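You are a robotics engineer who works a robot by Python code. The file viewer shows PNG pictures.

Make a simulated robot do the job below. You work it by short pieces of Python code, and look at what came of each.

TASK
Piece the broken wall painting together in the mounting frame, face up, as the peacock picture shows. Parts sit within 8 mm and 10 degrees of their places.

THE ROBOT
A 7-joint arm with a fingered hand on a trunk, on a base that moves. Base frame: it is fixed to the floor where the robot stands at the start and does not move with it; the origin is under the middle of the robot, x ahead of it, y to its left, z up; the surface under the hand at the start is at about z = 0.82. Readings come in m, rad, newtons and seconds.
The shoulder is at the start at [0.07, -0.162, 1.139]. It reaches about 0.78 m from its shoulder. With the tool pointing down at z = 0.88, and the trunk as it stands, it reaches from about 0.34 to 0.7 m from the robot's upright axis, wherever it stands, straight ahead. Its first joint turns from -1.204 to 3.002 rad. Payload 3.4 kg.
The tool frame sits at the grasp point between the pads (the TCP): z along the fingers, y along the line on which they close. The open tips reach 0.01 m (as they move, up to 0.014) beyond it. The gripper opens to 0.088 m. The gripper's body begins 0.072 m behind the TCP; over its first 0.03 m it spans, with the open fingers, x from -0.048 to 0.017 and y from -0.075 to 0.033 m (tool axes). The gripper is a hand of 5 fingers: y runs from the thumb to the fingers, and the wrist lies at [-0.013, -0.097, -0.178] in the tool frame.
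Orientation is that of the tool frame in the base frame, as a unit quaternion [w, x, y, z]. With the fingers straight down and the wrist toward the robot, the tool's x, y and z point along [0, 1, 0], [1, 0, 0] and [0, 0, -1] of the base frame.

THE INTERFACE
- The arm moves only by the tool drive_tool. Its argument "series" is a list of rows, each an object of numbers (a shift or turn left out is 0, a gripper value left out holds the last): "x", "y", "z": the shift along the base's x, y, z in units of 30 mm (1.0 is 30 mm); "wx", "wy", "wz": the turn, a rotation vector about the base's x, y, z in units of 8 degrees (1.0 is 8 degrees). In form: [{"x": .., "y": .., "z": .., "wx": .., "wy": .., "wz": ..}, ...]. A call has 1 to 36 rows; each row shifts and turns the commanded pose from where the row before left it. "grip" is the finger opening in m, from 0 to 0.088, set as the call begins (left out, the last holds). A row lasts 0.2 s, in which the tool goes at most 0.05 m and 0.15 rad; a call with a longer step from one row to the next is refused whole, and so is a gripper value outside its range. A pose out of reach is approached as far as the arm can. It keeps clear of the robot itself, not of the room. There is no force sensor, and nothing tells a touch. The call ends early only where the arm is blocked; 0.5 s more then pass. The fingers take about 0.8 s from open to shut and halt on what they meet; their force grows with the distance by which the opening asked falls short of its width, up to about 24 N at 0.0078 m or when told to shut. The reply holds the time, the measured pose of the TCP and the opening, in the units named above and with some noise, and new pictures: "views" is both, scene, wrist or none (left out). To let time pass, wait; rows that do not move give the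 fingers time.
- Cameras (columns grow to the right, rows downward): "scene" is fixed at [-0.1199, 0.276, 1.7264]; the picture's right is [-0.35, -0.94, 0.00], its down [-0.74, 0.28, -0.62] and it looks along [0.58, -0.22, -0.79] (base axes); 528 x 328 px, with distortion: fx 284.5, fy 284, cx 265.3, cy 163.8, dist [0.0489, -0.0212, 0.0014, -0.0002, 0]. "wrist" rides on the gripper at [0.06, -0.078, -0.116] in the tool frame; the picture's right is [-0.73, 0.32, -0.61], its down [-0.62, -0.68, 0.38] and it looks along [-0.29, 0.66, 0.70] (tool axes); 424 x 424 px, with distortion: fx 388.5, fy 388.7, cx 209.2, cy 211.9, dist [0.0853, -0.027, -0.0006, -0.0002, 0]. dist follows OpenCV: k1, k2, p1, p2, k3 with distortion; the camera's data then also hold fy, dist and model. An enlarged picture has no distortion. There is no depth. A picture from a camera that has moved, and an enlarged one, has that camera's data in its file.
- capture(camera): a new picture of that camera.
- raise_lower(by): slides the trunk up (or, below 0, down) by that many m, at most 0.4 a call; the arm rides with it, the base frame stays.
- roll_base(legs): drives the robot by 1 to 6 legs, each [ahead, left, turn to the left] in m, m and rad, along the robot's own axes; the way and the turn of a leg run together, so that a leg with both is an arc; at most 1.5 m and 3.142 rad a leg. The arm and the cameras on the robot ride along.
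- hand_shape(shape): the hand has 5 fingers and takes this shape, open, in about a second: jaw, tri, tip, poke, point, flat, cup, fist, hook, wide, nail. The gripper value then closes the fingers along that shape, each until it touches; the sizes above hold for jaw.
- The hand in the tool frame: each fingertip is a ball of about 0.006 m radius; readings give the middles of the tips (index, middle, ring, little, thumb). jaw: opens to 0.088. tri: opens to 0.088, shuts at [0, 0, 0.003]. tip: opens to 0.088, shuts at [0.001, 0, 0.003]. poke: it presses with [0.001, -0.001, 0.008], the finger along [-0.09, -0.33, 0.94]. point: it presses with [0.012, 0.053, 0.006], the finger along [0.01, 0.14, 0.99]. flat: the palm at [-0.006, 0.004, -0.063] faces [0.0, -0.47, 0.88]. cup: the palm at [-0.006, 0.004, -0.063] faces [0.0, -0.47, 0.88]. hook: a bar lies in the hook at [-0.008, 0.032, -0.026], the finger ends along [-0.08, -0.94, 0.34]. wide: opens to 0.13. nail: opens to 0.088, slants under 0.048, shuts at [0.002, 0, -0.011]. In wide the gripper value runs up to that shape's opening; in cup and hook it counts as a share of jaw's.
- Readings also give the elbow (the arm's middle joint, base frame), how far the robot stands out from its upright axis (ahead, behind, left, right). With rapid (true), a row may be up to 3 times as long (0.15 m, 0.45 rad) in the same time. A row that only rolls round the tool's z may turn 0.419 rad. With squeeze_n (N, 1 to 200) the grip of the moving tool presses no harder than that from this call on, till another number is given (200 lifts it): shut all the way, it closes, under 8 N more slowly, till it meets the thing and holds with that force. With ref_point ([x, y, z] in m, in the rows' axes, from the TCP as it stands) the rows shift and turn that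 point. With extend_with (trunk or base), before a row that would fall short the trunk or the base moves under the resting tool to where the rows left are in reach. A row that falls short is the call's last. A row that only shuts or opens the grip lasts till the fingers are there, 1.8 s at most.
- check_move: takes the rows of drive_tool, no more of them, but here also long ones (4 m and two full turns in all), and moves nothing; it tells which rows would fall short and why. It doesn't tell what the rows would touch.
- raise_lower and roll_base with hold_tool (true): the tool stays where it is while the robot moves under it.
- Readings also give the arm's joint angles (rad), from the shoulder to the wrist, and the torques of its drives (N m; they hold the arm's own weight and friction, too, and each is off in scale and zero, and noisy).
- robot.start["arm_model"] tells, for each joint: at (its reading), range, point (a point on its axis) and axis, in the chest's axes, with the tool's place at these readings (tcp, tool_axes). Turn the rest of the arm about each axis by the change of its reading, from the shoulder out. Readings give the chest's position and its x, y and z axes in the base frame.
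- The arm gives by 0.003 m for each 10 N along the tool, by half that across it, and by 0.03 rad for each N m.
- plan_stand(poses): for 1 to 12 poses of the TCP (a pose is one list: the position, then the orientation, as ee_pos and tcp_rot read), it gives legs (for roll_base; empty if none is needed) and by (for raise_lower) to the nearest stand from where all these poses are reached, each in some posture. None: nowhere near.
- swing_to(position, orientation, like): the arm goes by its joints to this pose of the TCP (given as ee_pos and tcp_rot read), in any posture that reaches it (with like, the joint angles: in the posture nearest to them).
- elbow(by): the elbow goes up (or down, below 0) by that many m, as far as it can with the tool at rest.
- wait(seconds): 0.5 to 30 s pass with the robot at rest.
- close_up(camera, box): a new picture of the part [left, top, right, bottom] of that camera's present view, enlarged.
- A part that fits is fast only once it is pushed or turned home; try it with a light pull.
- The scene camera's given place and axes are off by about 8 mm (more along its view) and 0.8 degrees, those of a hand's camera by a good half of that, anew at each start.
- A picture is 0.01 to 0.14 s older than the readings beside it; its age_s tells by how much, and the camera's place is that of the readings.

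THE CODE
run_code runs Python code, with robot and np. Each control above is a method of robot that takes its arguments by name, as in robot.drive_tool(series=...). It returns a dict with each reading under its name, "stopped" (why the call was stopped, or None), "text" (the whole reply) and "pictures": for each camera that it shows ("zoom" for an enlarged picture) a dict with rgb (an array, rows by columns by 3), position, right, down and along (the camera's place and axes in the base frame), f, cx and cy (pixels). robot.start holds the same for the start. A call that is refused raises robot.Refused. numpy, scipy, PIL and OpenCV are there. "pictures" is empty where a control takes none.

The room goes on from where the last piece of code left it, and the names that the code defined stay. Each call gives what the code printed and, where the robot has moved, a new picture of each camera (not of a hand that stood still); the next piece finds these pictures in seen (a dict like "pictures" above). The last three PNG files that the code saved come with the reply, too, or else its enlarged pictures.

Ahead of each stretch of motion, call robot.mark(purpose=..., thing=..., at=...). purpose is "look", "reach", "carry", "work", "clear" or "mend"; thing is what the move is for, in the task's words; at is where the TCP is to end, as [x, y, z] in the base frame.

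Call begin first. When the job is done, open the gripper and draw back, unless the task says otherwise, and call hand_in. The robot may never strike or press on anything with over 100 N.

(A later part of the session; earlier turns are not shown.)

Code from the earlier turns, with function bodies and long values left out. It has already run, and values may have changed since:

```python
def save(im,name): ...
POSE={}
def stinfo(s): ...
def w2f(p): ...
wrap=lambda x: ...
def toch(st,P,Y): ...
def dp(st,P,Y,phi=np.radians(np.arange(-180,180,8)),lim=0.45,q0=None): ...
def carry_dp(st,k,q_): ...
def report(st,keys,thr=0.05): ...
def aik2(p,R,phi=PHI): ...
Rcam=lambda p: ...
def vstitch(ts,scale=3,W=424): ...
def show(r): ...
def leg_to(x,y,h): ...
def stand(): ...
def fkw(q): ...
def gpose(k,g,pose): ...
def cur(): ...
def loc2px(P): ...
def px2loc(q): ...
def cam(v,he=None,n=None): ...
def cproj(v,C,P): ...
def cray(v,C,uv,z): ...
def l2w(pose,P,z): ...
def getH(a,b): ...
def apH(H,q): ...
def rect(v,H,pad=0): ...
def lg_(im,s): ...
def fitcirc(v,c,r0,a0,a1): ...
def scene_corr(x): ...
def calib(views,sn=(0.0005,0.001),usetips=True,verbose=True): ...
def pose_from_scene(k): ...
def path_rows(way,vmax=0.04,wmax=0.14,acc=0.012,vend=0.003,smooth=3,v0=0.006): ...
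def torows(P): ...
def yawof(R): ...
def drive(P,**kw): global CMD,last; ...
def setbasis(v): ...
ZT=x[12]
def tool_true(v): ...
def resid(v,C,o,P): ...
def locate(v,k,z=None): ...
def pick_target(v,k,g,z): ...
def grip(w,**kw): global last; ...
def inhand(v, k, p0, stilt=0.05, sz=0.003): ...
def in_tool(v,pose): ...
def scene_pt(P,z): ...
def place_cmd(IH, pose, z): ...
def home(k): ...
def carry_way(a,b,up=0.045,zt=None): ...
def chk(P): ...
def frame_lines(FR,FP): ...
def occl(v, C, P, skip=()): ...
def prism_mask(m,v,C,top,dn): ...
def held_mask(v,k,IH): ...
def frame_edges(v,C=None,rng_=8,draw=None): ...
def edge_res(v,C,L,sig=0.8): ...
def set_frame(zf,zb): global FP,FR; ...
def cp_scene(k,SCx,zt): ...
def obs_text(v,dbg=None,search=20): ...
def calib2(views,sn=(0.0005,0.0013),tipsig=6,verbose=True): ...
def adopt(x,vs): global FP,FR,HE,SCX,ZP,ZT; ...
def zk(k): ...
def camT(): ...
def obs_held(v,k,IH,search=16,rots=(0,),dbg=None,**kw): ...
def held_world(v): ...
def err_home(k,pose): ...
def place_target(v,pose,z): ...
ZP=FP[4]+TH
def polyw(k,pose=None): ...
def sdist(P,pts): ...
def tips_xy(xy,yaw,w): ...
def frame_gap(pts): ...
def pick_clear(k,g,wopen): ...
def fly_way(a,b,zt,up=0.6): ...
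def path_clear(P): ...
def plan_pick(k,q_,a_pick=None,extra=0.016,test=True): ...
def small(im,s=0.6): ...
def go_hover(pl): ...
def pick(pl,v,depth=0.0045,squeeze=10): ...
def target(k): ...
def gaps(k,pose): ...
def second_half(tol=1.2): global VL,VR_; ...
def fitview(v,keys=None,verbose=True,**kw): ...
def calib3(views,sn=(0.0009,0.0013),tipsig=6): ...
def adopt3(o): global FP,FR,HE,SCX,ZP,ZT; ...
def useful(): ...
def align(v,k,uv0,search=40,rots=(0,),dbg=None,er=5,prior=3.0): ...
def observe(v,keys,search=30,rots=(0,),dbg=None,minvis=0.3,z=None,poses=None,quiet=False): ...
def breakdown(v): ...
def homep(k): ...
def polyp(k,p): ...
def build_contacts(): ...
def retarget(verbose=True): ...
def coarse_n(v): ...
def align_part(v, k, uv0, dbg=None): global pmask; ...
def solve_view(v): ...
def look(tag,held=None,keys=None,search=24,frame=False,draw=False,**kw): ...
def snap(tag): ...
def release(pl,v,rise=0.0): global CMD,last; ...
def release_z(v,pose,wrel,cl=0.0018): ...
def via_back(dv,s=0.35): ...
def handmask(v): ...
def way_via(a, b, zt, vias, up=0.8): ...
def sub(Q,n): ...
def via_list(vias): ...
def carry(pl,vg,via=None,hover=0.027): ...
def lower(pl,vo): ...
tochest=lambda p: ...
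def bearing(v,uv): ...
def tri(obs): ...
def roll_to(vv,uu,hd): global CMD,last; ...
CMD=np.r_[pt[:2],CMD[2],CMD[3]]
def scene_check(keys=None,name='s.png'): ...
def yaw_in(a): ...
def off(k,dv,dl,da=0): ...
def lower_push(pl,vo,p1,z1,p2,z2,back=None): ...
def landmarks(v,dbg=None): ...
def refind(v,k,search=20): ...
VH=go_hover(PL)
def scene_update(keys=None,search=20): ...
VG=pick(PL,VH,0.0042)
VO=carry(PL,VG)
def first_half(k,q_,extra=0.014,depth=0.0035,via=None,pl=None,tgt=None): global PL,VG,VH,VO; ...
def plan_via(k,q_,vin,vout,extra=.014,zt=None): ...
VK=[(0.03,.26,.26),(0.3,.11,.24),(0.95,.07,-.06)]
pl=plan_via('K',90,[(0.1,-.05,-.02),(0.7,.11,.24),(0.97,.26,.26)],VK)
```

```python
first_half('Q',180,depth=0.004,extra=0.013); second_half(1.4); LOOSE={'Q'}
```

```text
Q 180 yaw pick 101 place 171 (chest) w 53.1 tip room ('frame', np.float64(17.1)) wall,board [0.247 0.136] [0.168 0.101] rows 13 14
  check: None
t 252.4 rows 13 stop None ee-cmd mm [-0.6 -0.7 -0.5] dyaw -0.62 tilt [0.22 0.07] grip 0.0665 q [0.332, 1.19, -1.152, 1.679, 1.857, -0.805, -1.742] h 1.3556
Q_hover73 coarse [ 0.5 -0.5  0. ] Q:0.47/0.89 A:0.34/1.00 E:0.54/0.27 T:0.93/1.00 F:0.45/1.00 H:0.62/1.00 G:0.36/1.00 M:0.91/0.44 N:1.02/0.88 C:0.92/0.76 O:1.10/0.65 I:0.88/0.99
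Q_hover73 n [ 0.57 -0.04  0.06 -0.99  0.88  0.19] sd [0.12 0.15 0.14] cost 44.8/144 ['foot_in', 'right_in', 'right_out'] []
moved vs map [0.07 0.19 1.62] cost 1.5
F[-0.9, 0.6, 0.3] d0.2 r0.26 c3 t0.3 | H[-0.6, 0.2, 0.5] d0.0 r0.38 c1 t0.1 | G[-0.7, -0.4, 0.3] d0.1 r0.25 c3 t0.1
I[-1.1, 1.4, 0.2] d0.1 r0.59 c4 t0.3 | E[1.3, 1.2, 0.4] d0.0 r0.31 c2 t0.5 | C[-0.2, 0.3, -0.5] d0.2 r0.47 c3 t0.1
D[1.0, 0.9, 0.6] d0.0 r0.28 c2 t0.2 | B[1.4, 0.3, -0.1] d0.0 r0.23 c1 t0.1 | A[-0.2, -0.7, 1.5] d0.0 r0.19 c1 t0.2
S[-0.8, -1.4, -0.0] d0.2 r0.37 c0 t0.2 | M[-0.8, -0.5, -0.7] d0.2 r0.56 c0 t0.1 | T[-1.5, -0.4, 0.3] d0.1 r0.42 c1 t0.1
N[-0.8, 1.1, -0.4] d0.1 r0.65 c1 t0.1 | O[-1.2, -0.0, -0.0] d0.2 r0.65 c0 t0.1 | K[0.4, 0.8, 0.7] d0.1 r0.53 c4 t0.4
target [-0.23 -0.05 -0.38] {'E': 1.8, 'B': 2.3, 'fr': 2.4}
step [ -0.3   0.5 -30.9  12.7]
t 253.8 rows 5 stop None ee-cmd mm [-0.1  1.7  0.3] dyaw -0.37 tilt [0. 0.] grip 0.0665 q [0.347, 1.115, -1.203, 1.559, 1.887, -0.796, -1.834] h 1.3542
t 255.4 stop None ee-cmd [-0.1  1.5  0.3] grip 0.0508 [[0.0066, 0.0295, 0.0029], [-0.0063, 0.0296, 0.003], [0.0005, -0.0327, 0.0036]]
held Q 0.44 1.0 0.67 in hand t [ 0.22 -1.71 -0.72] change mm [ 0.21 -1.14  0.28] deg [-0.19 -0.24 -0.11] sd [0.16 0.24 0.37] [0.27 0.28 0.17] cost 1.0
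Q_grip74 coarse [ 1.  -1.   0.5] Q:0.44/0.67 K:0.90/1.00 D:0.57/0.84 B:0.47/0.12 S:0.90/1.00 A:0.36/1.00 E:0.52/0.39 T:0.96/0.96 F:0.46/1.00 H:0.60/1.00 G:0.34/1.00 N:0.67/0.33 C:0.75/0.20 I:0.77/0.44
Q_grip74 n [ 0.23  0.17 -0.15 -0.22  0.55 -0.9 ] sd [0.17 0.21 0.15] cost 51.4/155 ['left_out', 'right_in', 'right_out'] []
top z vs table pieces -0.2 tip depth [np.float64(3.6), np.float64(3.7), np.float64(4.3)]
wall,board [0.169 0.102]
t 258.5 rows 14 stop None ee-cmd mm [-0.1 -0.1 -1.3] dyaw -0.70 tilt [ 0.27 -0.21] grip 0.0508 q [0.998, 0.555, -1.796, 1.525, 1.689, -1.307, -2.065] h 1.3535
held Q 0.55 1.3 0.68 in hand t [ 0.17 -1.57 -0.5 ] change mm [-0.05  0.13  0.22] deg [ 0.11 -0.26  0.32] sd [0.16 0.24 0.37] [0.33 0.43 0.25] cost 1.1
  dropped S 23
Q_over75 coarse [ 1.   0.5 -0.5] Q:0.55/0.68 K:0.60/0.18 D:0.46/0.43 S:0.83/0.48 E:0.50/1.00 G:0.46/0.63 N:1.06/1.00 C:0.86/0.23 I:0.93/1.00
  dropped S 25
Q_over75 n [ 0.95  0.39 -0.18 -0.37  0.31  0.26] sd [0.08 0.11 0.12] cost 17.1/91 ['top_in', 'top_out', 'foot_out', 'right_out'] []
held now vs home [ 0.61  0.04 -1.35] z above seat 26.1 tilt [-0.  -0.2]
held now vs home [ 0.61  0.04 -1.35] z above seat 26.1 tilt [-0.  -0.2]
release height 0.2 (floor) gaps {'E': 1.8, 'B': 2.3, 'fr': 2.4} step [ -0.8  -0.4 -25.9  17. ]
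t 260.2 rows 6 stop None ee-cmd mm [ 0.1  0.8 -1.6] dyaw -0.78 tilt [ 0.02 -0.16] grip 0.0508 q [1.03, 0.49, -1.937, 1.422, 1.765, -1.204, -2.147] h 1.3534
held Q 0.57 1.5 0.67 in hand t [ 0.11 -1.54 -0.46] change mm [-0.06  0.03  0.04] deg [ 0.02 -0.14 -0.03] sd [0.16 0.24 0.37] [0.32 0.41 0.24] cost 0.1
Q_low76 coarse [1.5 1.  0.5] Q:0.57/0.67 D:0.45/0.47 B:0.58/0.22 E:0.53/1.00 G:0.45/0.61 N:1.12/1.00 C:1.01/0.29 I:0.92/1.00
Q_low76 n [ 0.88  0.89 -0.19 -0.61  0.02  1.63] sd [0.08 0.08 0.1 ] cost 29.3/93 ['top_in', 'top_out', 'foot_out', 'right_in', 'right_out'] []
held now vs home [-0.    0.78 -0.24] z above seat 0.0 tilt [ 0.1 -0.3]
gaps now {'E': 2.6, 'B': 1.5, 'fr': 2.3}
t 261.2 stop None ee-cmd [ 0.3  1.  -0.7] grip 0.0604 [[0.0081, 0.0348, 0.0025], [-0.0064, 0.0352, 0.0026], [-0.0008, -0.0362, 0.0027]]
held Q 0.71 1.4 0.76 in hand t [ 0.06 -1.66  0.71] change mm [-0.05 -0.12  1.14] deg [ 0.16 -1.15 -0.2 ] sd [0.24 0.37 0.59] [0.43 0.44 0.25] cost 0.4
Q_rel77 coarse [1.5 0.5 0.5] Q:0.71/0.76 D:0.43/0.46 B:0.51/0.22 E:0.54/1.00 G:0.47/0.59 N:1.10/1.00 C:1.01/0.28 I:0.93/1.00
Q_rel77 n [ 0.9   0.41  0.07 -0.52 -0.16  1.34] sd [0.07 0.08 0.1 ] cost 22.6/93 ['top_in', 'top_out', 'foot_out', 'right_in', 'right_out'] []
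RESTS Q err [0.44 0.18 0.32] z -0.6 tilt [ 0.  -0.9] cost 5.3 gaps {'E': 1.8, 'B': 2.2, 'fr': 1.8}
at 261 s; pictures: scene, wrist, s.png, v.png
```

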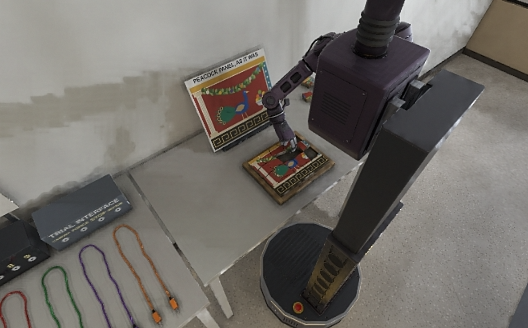

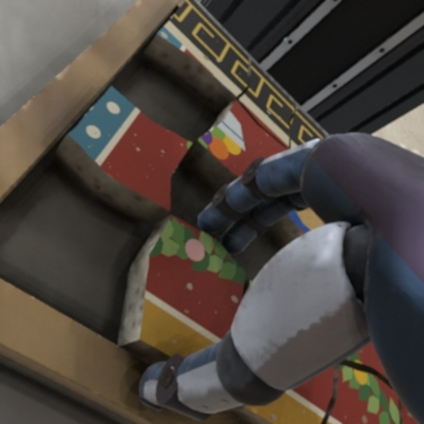

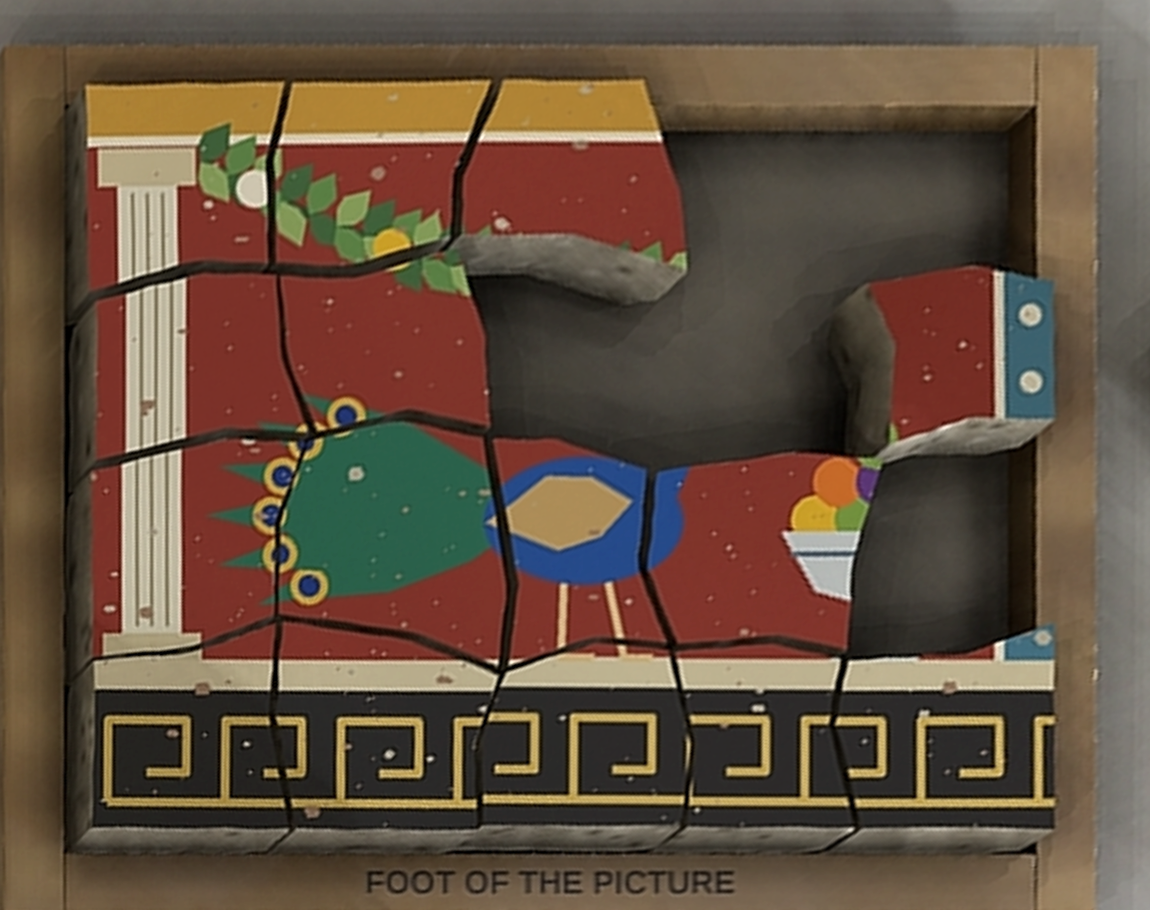

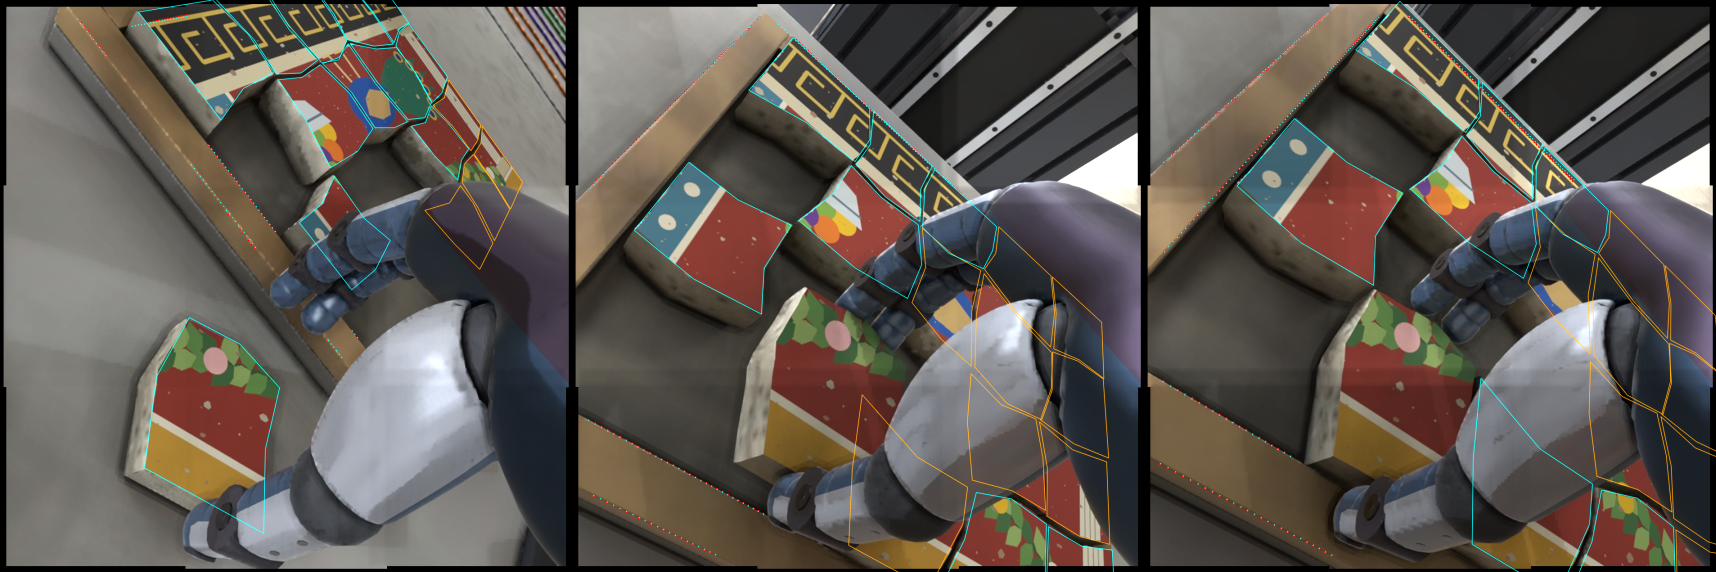

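```python
first_half('R',90,extra=0.013); second_half(1.2); LOOSE={'R','Q','E','G'}
```

```text
R 90 yaw pick 169 place 72 (chest) w 52.2 tip room ('P', np.float64(29.9)) wall,board [0.17  0.093] [0.259 0.188] rows 12 17
  check: None
t 263.9 rows 12 stop None ee-cmd mm [ 0.3 -0.6 -1.5] dyaw -0.32 tilt [-0.07 -0.09] grip 0.0673 q [1.016, 1.169, -2.079, 1.735, 1.641, -1.082, -2.468] h 1.3526
R_hover78 coarse [ 0.5  0.5 -0.5] R:0.42/0.93
R_hover78 n [ 0.69  0.11 -0.36  0.32  0.41 -0.17] sd [0.27 0.22 0.29] cost 2.1/17 [] []
moved vs map [-0.02 -0.    0.99] cost 1.7
F[-0.9, 0.6, 0.3] d0.1 r0.26 c3 t0.3 | H[-0.6, 0.2, 0.5] d0.0 r0.38 c1 t0.1 | G[-0.7, -0.4, 0.3] d0.0 r0.25 c3 t0.1
I[-1.1, 1.4, 0.2] d0.0 r0.59 c4 t0.3 | E[1.3, 0.9, -0.2] d0.3 r0.31 c2 t0.5 | C[-0.2, 0.3, -0.5] d0.1 r0.47 c3 t0.1
D[1.0, 0.9, 0.6] d0.2 r0.28 c2 t0.2 | B[1.4, 0.3, -0.2] d0.0 r0.24 c1 t0.1 | A[-0.2, -0.7, 1.5] d0.0 r0.19 c1 t0.2
S[-0.8, -1.4, -0.0] d0.2 r0.37 c0 t0.2 | M[-0.8, -0.5, -0.7] d0.1 r0.56 c0 t0.1 | T[-1.5, -0.4, 0.3] d0.0 r0.43 c1 t0.1
N[-0.8, 1.1, -0.4] d0.0 r0.65 c0 t0.1 | O[-1.2, -0.0, -0.1] d0.1 r0.65 c0 t0.1 | K[0.4, 0.8, 0.7] d0.2 r0.53 c4 t0.5
Q[0.4, -0.1, 0.2] d0.2 r0.31 c2 t0.1
target [-0.03  0.35  0.12] {'H': 3.8, 'G': 1.6, 'E': 1.1, 'B': 5.4, 'Q': 2.0}
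step [ -0.8   0.1 -29.6   5.6]
t 265.3 rows 5 stop None ee-cmd mm [ 0.  -0.2 -0.6] dyaw -0.48 tilt [ 0.09 -0.07] grip 0.0673 q [0.942, 1.096, -2.072, 1.625, 1.66, -1.025, -2.506] h 1.3526
t 266.7 stop None ee-cmd [ 0.2 -0.3 -0.6] grip 0.0493 [[0.0067, 0.0277, 0.0035], [-0.0069, 0.0276, 0.0025], [0.0001, -0.0335, 0.0027]]
held R 0.56 1.5 0.73 in hand t [ 0.94 -0.54  0.11] change mm [ 0.95 -2.4   0.61] deg [ 0.1  -0.61  1.09] sd [0.24 0.32 0.48] [0.36 0.32 0.21] cost 1.4
R_grip79 coarse [0. 0. 0.] R:0.56/0.73
R_grip79 n [0. 0. 0. 0. 0. 0.] sd [1.1 1.1 1.1] cost 0.0/6 [] []
top z vs table pieces 0.1 tip depth [np.float64(3.4), np.float64(2.4), np.float64(2.6)]
wall,board [0.258 0.188]
t 270.6 rows 17 stop None ee-cmd mm [ 1.3 -0.1 -1.7] dyaw -0.45 tilt [-0.1  -0.24] grip 0.0466 q [0.578, 1.014, -1.602, 2.047, 0.625, -0.471, -0.002] h 1.3524
held R 0.4 1.1 0.75 in hand t [ 1.38 -0.54  0.01] change mm [ 0.45 -0.01 -0.11] deg [0.3  0.37 0.04] sd [0.17 0.23 0.34] [0.3  0.28 0.17] cost 0.7
R_over80 coarse [1.5 0.5 0. ] R:0.40/0.75 K:0.75/0.82 D:0.53/0.12 B:0.30/0.12 S:0.61/1.00 A:0.34/0.94 E:0.66/0.29 T:0.75/1.00 F:0.43/1.00 H:0.54/1.00 G:0.44/0.98 M:0.80/0.27 C:0.71/0.45 O:0.93/0.89
R_over80 n [ 1.37  0.55  0.11 -1.52  0.72  0.58] sd [0.09 0.12 0.14] cost 47.5/153 ['left_in', 'left_out'] []
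held now vs home [ 1.43  0.32 -0.28] z above seat 26.6 tilt [-0.1  0.7]
held now vs home [ 1.43  0.32 -0.28] z above seat 26.6 tilt [-0.1  0.7]
release height 11.4 (E) gaps {'H': 3.8, 'G': 1.6, 'E': 1.1, 'B': 5.4, 'Q': 2.0} step [ -1.4  -0.4 -15.2   6.8]
t 271.9 rows 4 stop None ee-cmd mm [ 1.1 -0.4  0.6] dyaw -0.27 tilt [-0.11 -0.12] grip 0.0466 q [0.564, 0.99, -1.618, 1.993, 0.627, -0.431, -0.024] h 1.3545
held R 0.41 1.0 0.75 in hand t [ 1.39 -0.53  0.02] change mm [0.01 0.02 0.01] deg [0.05 0.03 0.03] sd [0.16 0.22 0.33] [0.28 0.26 0.16] cost 0.6
R_low81 coarse [1. 0. 0.] R:0.41/0.75 K:0.74/0.82 D:0.49/0.13 B:0.39/0.13 S:0.64/1.00 A:0.34/0.90 E:0.87/0.19 T:0.79/0.94 F:0.49/1.00 H:0.57/1.00 G:0.37/0.94 N:0.66/0.15 C:0.71/0.61 O:0.91/0.73
R_low81 n [ 1.13  0.21 -0.05 -1.41 -0.08  0.32] sd [0.08 0.12 0.11] cost 47.1/153 ['top_out', 'left_in'] []
held now vs home [-0.49  0.03  0.27] z above seat 12.0 tilt [-0.1  0.6]
gaps now {'H': 3.8, 'G': 1.2, 'E': 0.7, 'B': 6.0, 'Q': 2.4}
t 273.2 stop None ee-cmd [ 0.8 -0.9  0.4] grip 0.0551 [[0.0078, 0.0331, 0.0035], [-0.0068, 0.0345, 0.0028], [-0.0006, -0.0346, 0.0019]]
held R 0.45 0.8 0.87 in hand t [ 1.84  0.44 11.49] change mm [ 0.45  0.96 -0.56] deg [ 0.19 -0.11 -0.49] sd [0.18 0.24 0.41] [0.32 0.27 0.15] cost 0.8
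  dropped E 26
R_rel82 coarse [ 1.  -0.5  0. ] R:0.45/0.87 K:0.77/0.82 D:0.56/0.13 B:0.47/0.19 S:0.60/1.00 A:0.44/0.89 E:1.01/0.15 T:0.73/0.94 F:0.37/1.00 H:0.58/1.00 G:0.36/0.84 N:0.66/0.16 C:0.72/0.62 O:0.92/0.73
  dropped E 28
R_rel82 n [ 0.98 -0.11 -0.14 -1.62  0.79  0.49] sd [0.08 0.12 0.12] cost 33.2/142 ['top_out', 'left_in'] []
RESTS R err [-1.    0.83  0.84] z 0.4 tilt [0.  0.4] cost 1.5 gaps {'H': 2.8, 'G': 0.9, 'E': 1.5, 'B': 6.3, 'Q': 3.0}
at 273 s; pictures: scene, wrist, s.png, v.png
```

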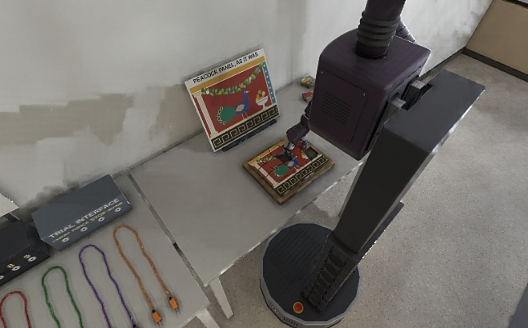

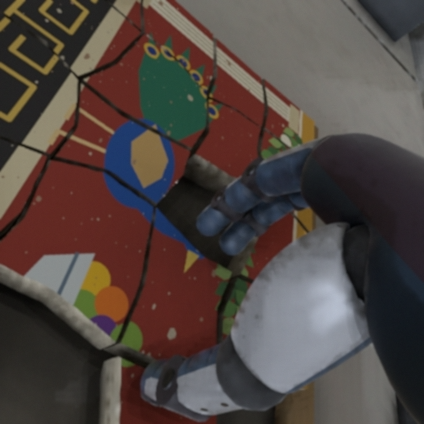

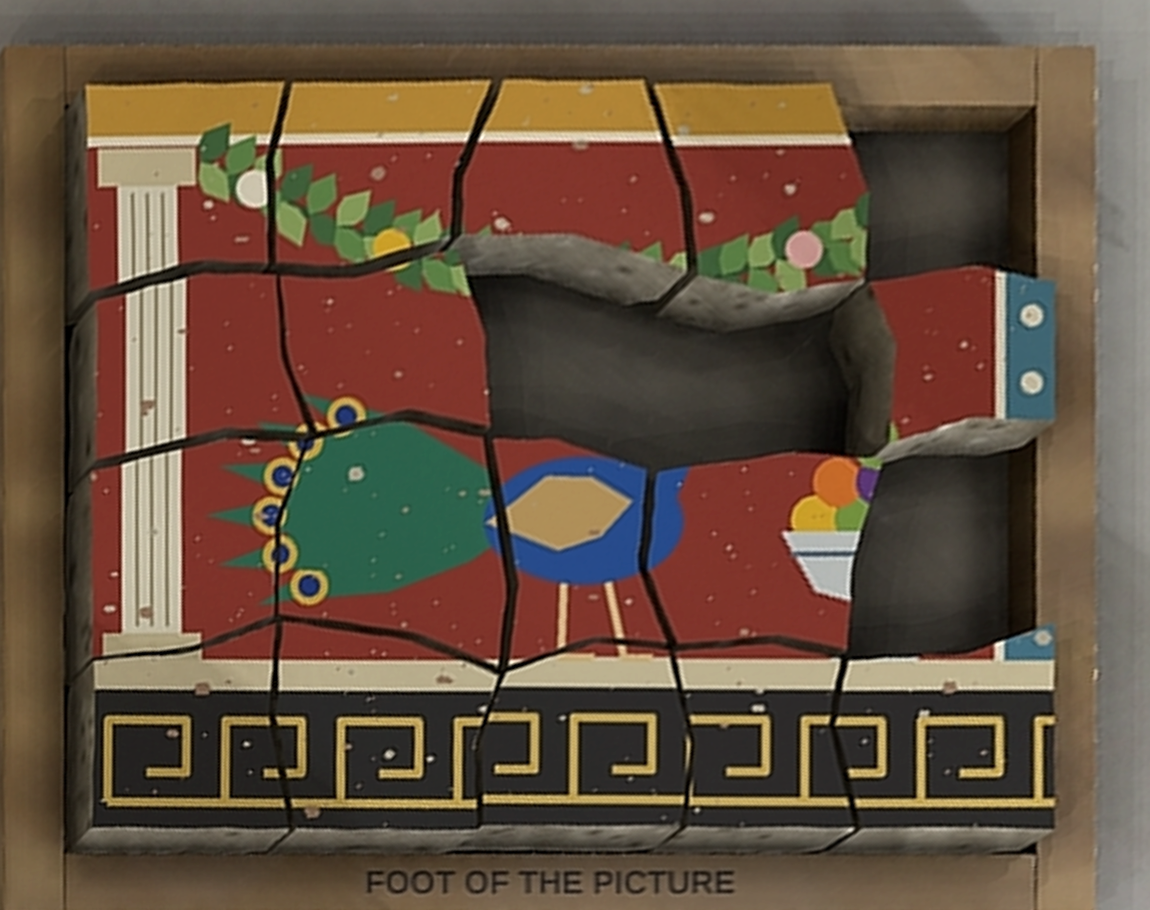

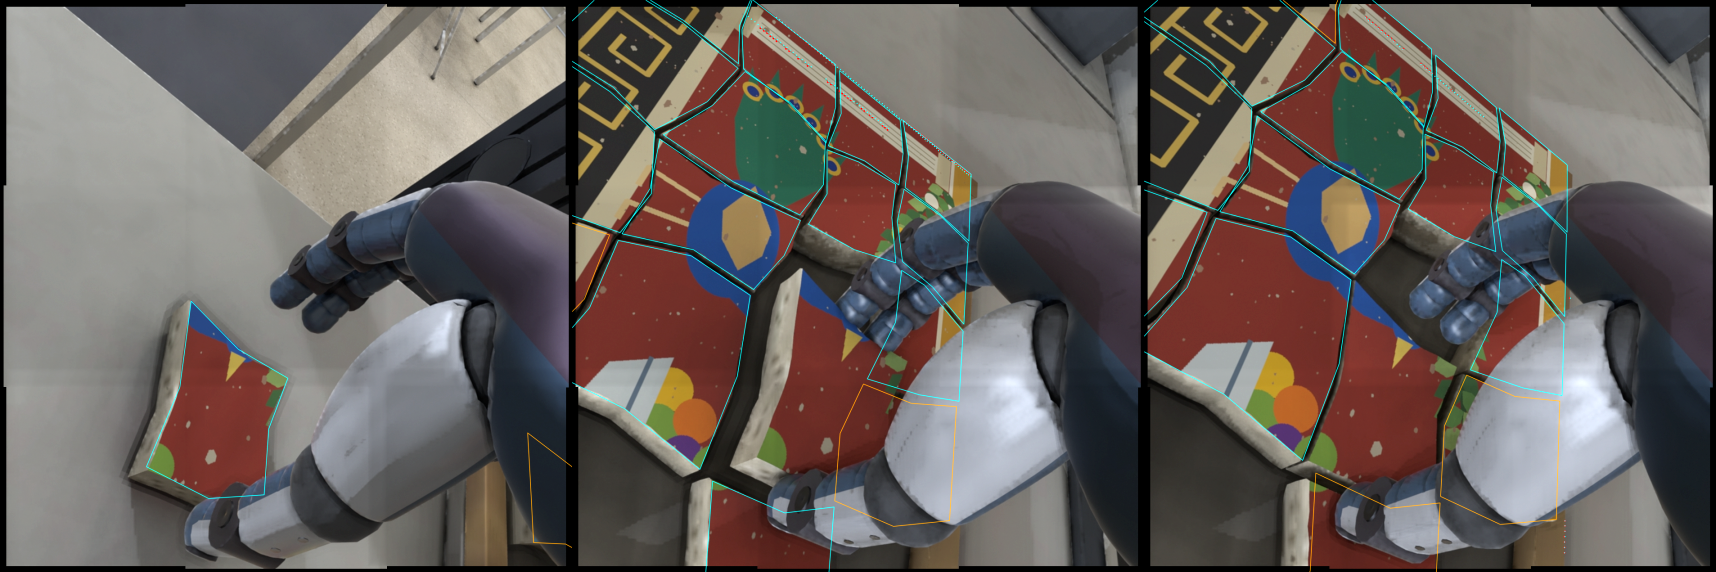

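```python
_frame_edges=frame_edges
def frame_edges(v,C=None,rng_=8,draw=None):
    global ZT
    z=ZT; ZT=ZP
    try: return _frame_edges(v,C,rng_,draw)
    finally: ZT=z
for k,q_ in (('P',90),('P',180),('L',180),('L',90)): plan_pick(k,q_,extra=.013)
```

```text
P 90 yaw pick -55 place 75 (chest) w 50.8 tip room ('L', np.float64(107.3)) wall,board [0.259 0.138] [0.259 0.157] rows 21 22
  check: None
P 180 yaw pick 62 place 192 (chest) w 51.0 tip room ('frame', np.float64(110.2)) wall,board [0.247 0.152] [0.228 0.143] rows 12 22
  check: None
L 180 yaw pick -23 place 162 (chest) w 48.2 tip room ('J', np.float64(35.6)) wall,board [0.085 0.066] [0.085 0.053] rows 17 28
  check: None
L 90 yaw pick -95 place 90 (chest) w 51.3 tip room ('J', np.float64(43.6)) wall,board [0.051 0.045] [0.051 0.042] rows 26 28
  check: None
at 273 s; pictures: scene, wrist
```

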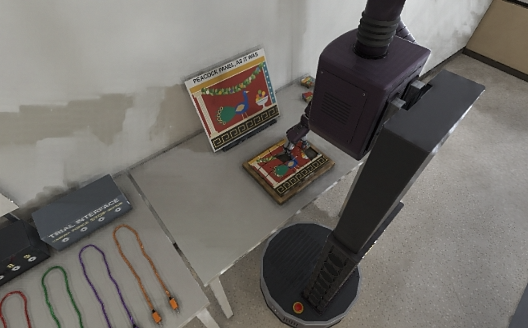

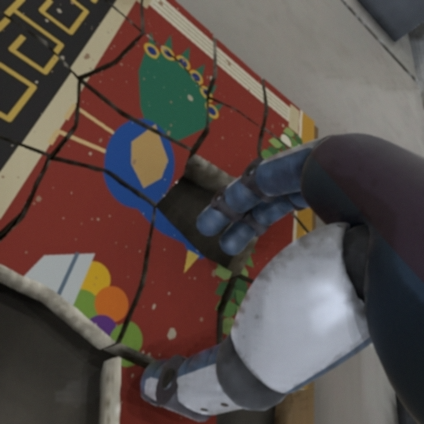

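```python
first_half('L',180,extra=0.014); second_half(1.2); LOOSE={'L','A','R','B','H'}
```

```text
L 180 yaw pick -23 place 162 (chest) w 48.2 tip room ('J', np.float64(35.3)) wall,board [0.085 0.066] [0.085 0.053] rows 17 28
  check: None
t 277.1 rows 17 stop None ee-cmd mm [ 0.8 -0.7 -2.7] dyaw -0.50 tilt [-0.17  0.32] grip 0.0614 q [0.333, 1.038, -0.866, 1.318, 0.473, -0.576, 1.08] h 1.3562
L_hover83 coarse [ 0.5 -0.5  0. ] J:0.85/0.14 L:0.58/0.87
L_hover83 n [ 0.49 -0.51  0.21  0.31  0.38  0.4 ] sd [0.25 0.21 0.29] cost 1.9/28 [] []
moved vs map [-0.08  0.09 -1.33] cost 1.2
F[-0.9, 0.6, 0.3] d0.0 r0.26 c3 t0.3 | H[-0.6, 0.2, 0.5] d0.0 r0.38 c1 t0.1 | G[-1.0, -0.3, 0.3] d0.4 r0.26 c3 t0.1
I[-1.1, 1.4, 0.2] d0.0 r0.59 c4 t0.3 | E[1.1, -1.0, 1.2] d2.0 r0.31 c3 t0.4 | C[-0.2, 0.3, -0.5] d0.1 r0.47 c3 t0.1
D[1.0, 0.9, 0.6] d0.1 r0.28 c2 t0.2 | B[1.4, 0.2, -0.2] d0.0 r0.23 c1 t0.1 | A[-0.2, -0.7, 1.5] d0.0 r0.19 c1 t0.2
S[-0.8, -1.4, -0.0] d0.1 r0.37 c0 t0.2 | M[-0.8, -0.5, -0.7] d0.0 r0.56 c0 t0.1 | T[-1.5, -0.4, 0.3] d0.0 r0.43 c1 t0.1
N[-0.8, 1.1, -0.4] d0.0 r0.65 c1 t0.1 | O[-1.2, -0.0, -0.1] d0.1 r0.65 c0 t0.1 | K[0.4, 0.8, 0.7] d0.1 r0.53 c4 t0.5
Q[0.4, -0.1, 0.2] d0.2 r0.31 c1 t0.1 | R[-1.2, 0.8, 0.8] d0.2 r0.27 c3 t0.2
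target [ 0.38 -0.07 -0.07] {'F': 4.5, 'H': 3.1, 'G': 4.7, 'D': 6.1, 'B': 3.2, 'A': 0.1, 'Q': 3.4, 'R': 1.6}
step [ -0.9   0.8 -29.8   6.1]
t 278.5 rows 5 stop None ee-cmd mm [ 1.5 -0.1 -2.3] dyaw -0.85 tilt [-0.17  0.32] grip 0.0614 q [0.333, 0.956, -0.871, 1.19, 0.442, -0.508, 1.058] h 1.3562
t 280.1 stop None ee-cmd [ 1.5 -0.2 -2.2] grip 0.0435 [[0.0067, 0.027, 0.0032], [-0.007, 0.0284, 0.0035], [-0.0001, -0.0296, 0.0024]]
held L 0.58 2.0 0.65 in hand t [-0.79 -0.72 -0.45] change mm [-0.79 -0.38  0.05] deg [-0.32 -0.62 -0.9 ] sd [0.21 0.29 0.45] [0.32 0.36 0.19] cost 2.0
L_grip84 coarse [0. 0. 0.] L:0.58/0.65
L_grip84 n [0. 0. 0. 0. 0. 0.] sd [1.1 1.1 1.1] cost 0.0/6 [] []
top z vs table pieces -0.1 tip depth [np.float64(3.6), np.float64(3.9), np.float64(2.8)]
wall,board [0.086 0.053]
t 286.2 rows 28 stop None ee-cmd mm [ 1.1  0.5 -0.4] dyaw -0.39 tilt [ 0.25 -0.07] grip 0.0428 q [0.955, 0.515, -1.803, 1.648, 1.639, -1.169, -1.77] h 1.3544
held L 0.56 2.1 0.66 in hand t [-0.64 -0.37 -0.28] change mm [0.16 0.36 0.17] deg [ 0.06  0.57 -0.08] sd [0.18 0.25 0.37] [0.38 0.45 0.22] cost 0.5
  dropped R 23
L_over85 coarse [0. 0. 0.] L:0.56/0.66 D:0.44/0.14 Q:0.52/0.44 S:0.63/0.33 R:0.53/0.96 H:0.64/0.45 G:0.60/1.00 N:1.00/1.00 C:0.84/1.00 O:0.74/0.11 I:0.80/0.78
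  dropped R 24
L_over85 n [-0.07  0.03  0.2  -1.24 -0.45 -0.69] sd [0.12 0.1  0.13] cost 17.3/109 ['foot_out', 'left_out'] []
held now vs home [ 0.38 -0.06 -0.33] z above seat 26.9 tilt [0.  0.2]
held now vs home [ 0.38 -0.06 -0.33] z above seat 26.9 tilt [0.  0.2]
release height 11.7 (H) gaps {'F': 4.5, 'H': 3.1, 'G': 4.7, 'D': 6.1, 'B': 3.2, 'A': 0.1, 'Q': 3.4, 'R': 1.6} step [  0.   -0.  -15.2   4.6]
t 287.4 rows 4 stop None ee-cmd mm [-0.2  0.2 -1.3] dyaw -0.33 tilt [ 0.25 -0.07] grip 0.0428 q [0.927, 0.49, -1.803, 1.583, 1.635, -1.162, -1.813] h 1.3544
held L 0.55 2.0 0.66 in hand t [-0.68 -0.31 -0.17] change mm [-0.05  0.06  0.1 ] deg [-0.04  0.   -0.06] sd [0.17 0.24 0.36] [0.35 0.41 0.21] cost 0.7
L_low86 coarse [0.5 1.  0.5] L:0.55/0.66 D:0.41/0.16 Q:0.54/0.48 S:0.62/0.43 R:0.45/0.97 H:0.65/0.48 G:0.54/1.00 N:1.05/1.00 C:0.87/1.00 O:0.79/0.14 I:0.81/0.61
L_low86 n [ 0.37  1.19  0.5  -1.48 -0.22  1.37] sd [0.11 0.08 0.1 ] cost 22.0/118 ['left_out'] []
held now vs home [0.66 1.   0.14] z above seat 11.5 tilt [0.1 0.2]
gaps now {'F': 4.4, 'H': 3.2, 'G': 5.5, 'D': 5.0, 'B': 3.0, 'A': -0.8, 'Q': 4.0, 'R': 2.7}
t 288.8 stop None ee-cmd [ 0.1  0.1 -1.2] grip 0.0521 [[0.0076, 0.0325, 0.0034], [-0.0062, 0.0319, 0.003], [0.0005, -0.0326, 0.0013]]
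held L 0.59 1.6 0.79 in hand t [-0.02 -0.43 12.1 ] change mm [ 0.66 -0.12  0.75] deg [-0.29 -0.45  0.14] sd [0.24 0.33 0.55] [0.41 0.5  0.22] cost 0.4
  dropped R 30
L_rel87 coarse [0.5 1.  0. ] L:0.59/0.79 D:0.41/0.15 Q:0.53/0.47 S:0.59/0.42 R:0.43/0.93 F:0.39/0.15 H:0.93/0.52 G:0.53/1.00 N:1.04/1.00 C:0.84/1.00 O:0.75/0.14 I:0.80/0.61
  dropped R 28
L_rel87 n [ 0.41  1.11  0.32 -1.72 -0.2   1.33] sd [0.11 0.09 0.11] cost 28.7/116 [] []
RESTS L err [ 1.17 -0.35 -0.02] z -0.9 tilt [ 0.1 -0.2] cost 1.9 gaps {'F': 5.4, 'H': 3.9, 'G': 5.2, 'D': 6.0, 'B': 2.4, 'A': 0.4, 'Q': 2.6, 'R': 1.3}
at 289 s; pictures: scene, wrist, s.png, v.png
```

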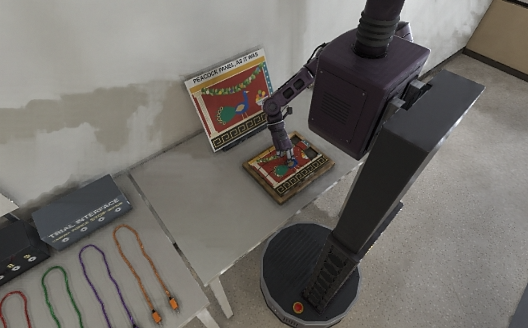

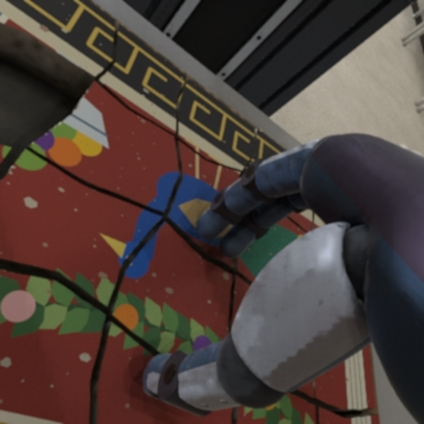

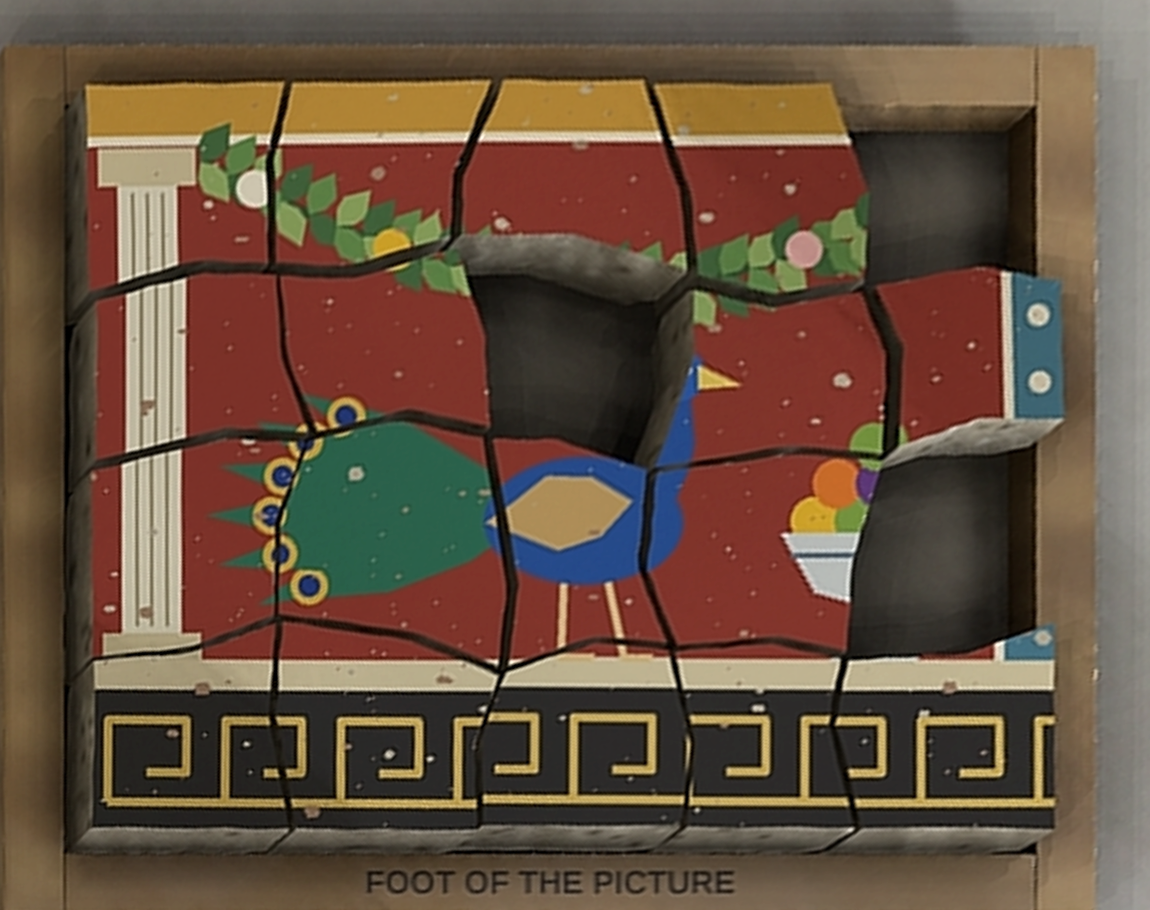

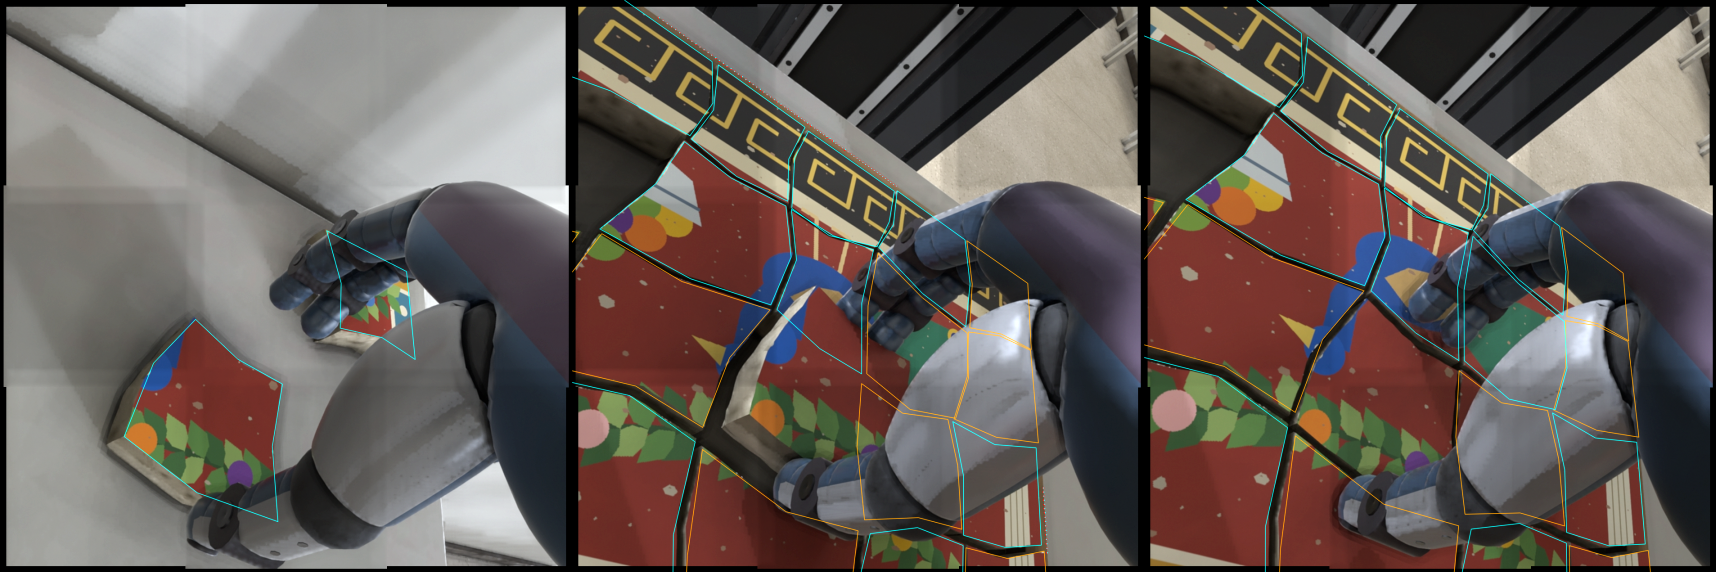

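```python
import inspect
plP=plan_pick('P',180,extra=0.013)
print(plP['P'].round(3))
print(stand())
```

```text
P 180 yaw pick 62 place 192 (chest) w 51.0 tip room ('frame', np.float64(110.2)) wall,board [0.206 0.133] [0.228 0.143] rows 18 22
  check: None
[[ 0.522 -0.043  0.866  3.263]
 [ 0.522 -0.043  0.872  3.263]
 [ 0.524 -0.046  0.888  3.245]
 [ 0.532 -0.06   0.895  3.146]
 [ 0.543 -0.08   0.896  3.015]
 [ 0.554 -0.099  0.896  2.884]
 [ 0.565 -0.119  0.897  2.753]
 [ 0.576 -0.138  0.897  2.623]
 [ 0.587 -0.158  0.897  2.492]
 [ 0.598 -0.177  0.897  2.361]
 [ 0.609 -0.197  0.897  2.23 ]
 [ 0.62  -0.216  0.896  2.099]
 [ 0.631 -0.236  0.895  1.968]
 [ 0.643 -0.255  0.894  1.837]
 [ 0.653 -0.273  0.891  1.717]
 [ 0.66  -0.287  0.886  1.625]
 [ 0.666 -0.297  0.879  1.56 ]
 [ 0.669 -0.302  0.874  1.522]
 [ 0.67  -0.304  0.873  1.513]]
[0.2502, -0.1107, np.float64(0.43488725363939534), 1.3544]
at 289 s; pictures: scene, wrist
```

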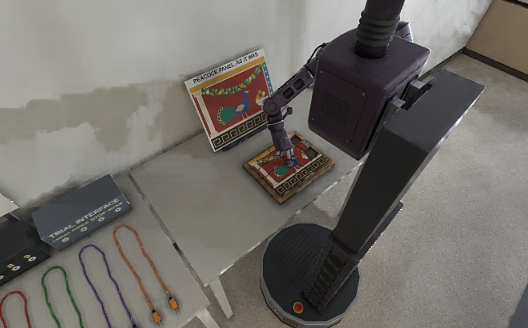

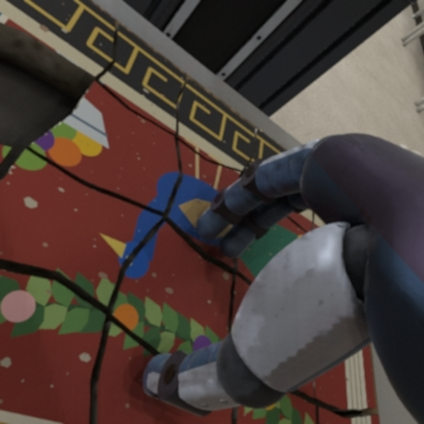

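```python
first_half('P',180,extra=0.013,pl=plP)
save(np.hstack([small(VH['draw'],.45),small(VG['draw'],.45),small(VO['draw'],.45)]),'v.png')
```

```text
t 292.9 rows 18 stop None ee-cmd mm [ 1.1  0.4 -0.7] dyaw -0.45 tilt [-0.46  0.02] grip 0.0635 q [0.421, 1.33, -1.377, 1.492, 2.567, -0.473, -1.913] h 1.3549
P_hover88 coarse [0.  0.  0.5] P:0.71/0.93
P_hover88 n [ 0.28  0.49 -0.36  1.38  0.75 -0.64] sd [0.18 0.24 0.22] cost 4.6/27 ['top_in', 'top_out', 'top_bot', 'right_in', 'right_out'] []
moved vs map [-0.01  0.16  0.18] cost 1.1
F[-0.9, 0.6, 0.3] d0.0 r0.26 c3 t0.3 | H[-0.6, 0.2, 0.5] d0.0 r0.38 c1 t0.1 | G[-1.0, -0.3, 0.3] d0.2 r0.26 c3 t0.1
I[-1.1, 1.4, 0.2] d0.0 r0.59 c4 t0.3 | E[1.1, -1.0, 1.2] d0.2 r0.31 c3 t0.4 | C[-0.2, 0.3, -0.5] d0.0 r0.47 c3 t0.1
D[1.0, 0.9, 0.6] d0.0 r0.28 c2 t0.2 | B[1.4, 0.2, -0.1] d0.0 r0.24 c1 t0.1 | A[-0.1, -0.2, 0.4] d0.5 r0.19 c2 t0.2
S[-0.8, -1.4, -0.0] d0.1 r0.36 c1 t0.3 | M[-0.8, -0.5, -0.7] d0.0 r0.56 c0 t0.1 | T[-1.5, -0.4, 0.3] d0.0 r0.42 c1 t0.1
N[-0.8, 1.1, -0.4] d0.0 r0.65 c0 t0.1 | O[-1.2, -0.0, -0.0] d0.0 r0.65 c0 t0.1 | K[0.4, 0.8, 0.7] d0.0 r0.54 c4 t0.5
Q[0.4, -0.1, 0.2] d0.2 r0.31 c1 t0.1 | R[-0.8, -0.2, -0.6] d1.1 r0.27 c3 t0.2 | L[1.2, -0.4, -0.1] d0.1 r0.29 c1 t0.1
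target [ 0.04 -0.22  1.44] {'G': 0.6, 'I': 2.2, 'E': 2.3, 'N': 5.3, 'R': 2.5, 'fr': 1.7}
step [ -0.7  -0.5 -29.9   8.5]
t 294.3 rows 5 stop None ee-cmd mm [-0.9  0.5 -0.4] dyaw -0.48 tilt [ 0.11 -0.12] grip 0.0635 q [0.278, 1.236, -1.218, 1.375, 2.517, -0.508, -1.944] h 1.355
t 295.8 stop None ee-cmd [-0.7  0.5 -0.4] grip 0.0473 [[0.0089, 0.0288, 0.0026], [-0.0073, 0.0301, 0.0023], [-0.0002, -0.0306, 0.0032]]
held P 0.68 1.1 0.65 in hand t [-0.38 -0.23 -0.73] change mm [-0.38 -0.73 -0.23] deg [-0.2   0.08 -1.35] sd [0.17 0.26 0.38] [0.29 0.25 0.12] cost 0.3
P_grip89 coarse [0.  0.5 0.5] P:0.68/0.65
P_grip89 n [-0.01  0.54  0.42 -0.11  0.14 -0.22] sd [0.33 0.94 0.53] cost 2.7/16 ['top_in', 'top_out', 'top_bot', 'right_in', 'right_out'] []
top z vs table pieces 1.1 tip depth [np.float64(3.3), np.float64(3.0), np.float64(3.9)]
wall,board [0.228 0.144]
t 300.7 rows 22 stop None ee-cmd mm [ 0.1  0.9 -0.2] dyaw -0.64 tilt [-0.1   0.31] grip 0.047 q [1.058, 0.635, -2.089, 1.89, 1.478, -1.237, -2.059] h 1.3541
held P 0.81 1.3 0.66 in hand t [-0.18 -0.1  -0.49] change mm [0.2  0.13 0.24] deg [0.14 0.73 1.  ] sd [0.16 0.25 0.36] [0.38 0.32 0.15] cost 2.2
P_over90 coarse [ 0.  1. -1.] P:0.81/0.66 E:0.54/0.74 G:0.42/0.14 C:0.75/0.55
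P_over90 n [-0.23  0.68 -1.03 -0.21 -0.59  0.26] sd [0.17 0.1  0.22] cost 8.4/45 ['foot_out', 'right_in', 'right_out'] []
held now vs home [ 0.15  0.57 -0.09] z above seat 25.7 tilt [-0.4  0.5]
at 301 s; pictures: scene, wrist, s.png, v.png
```

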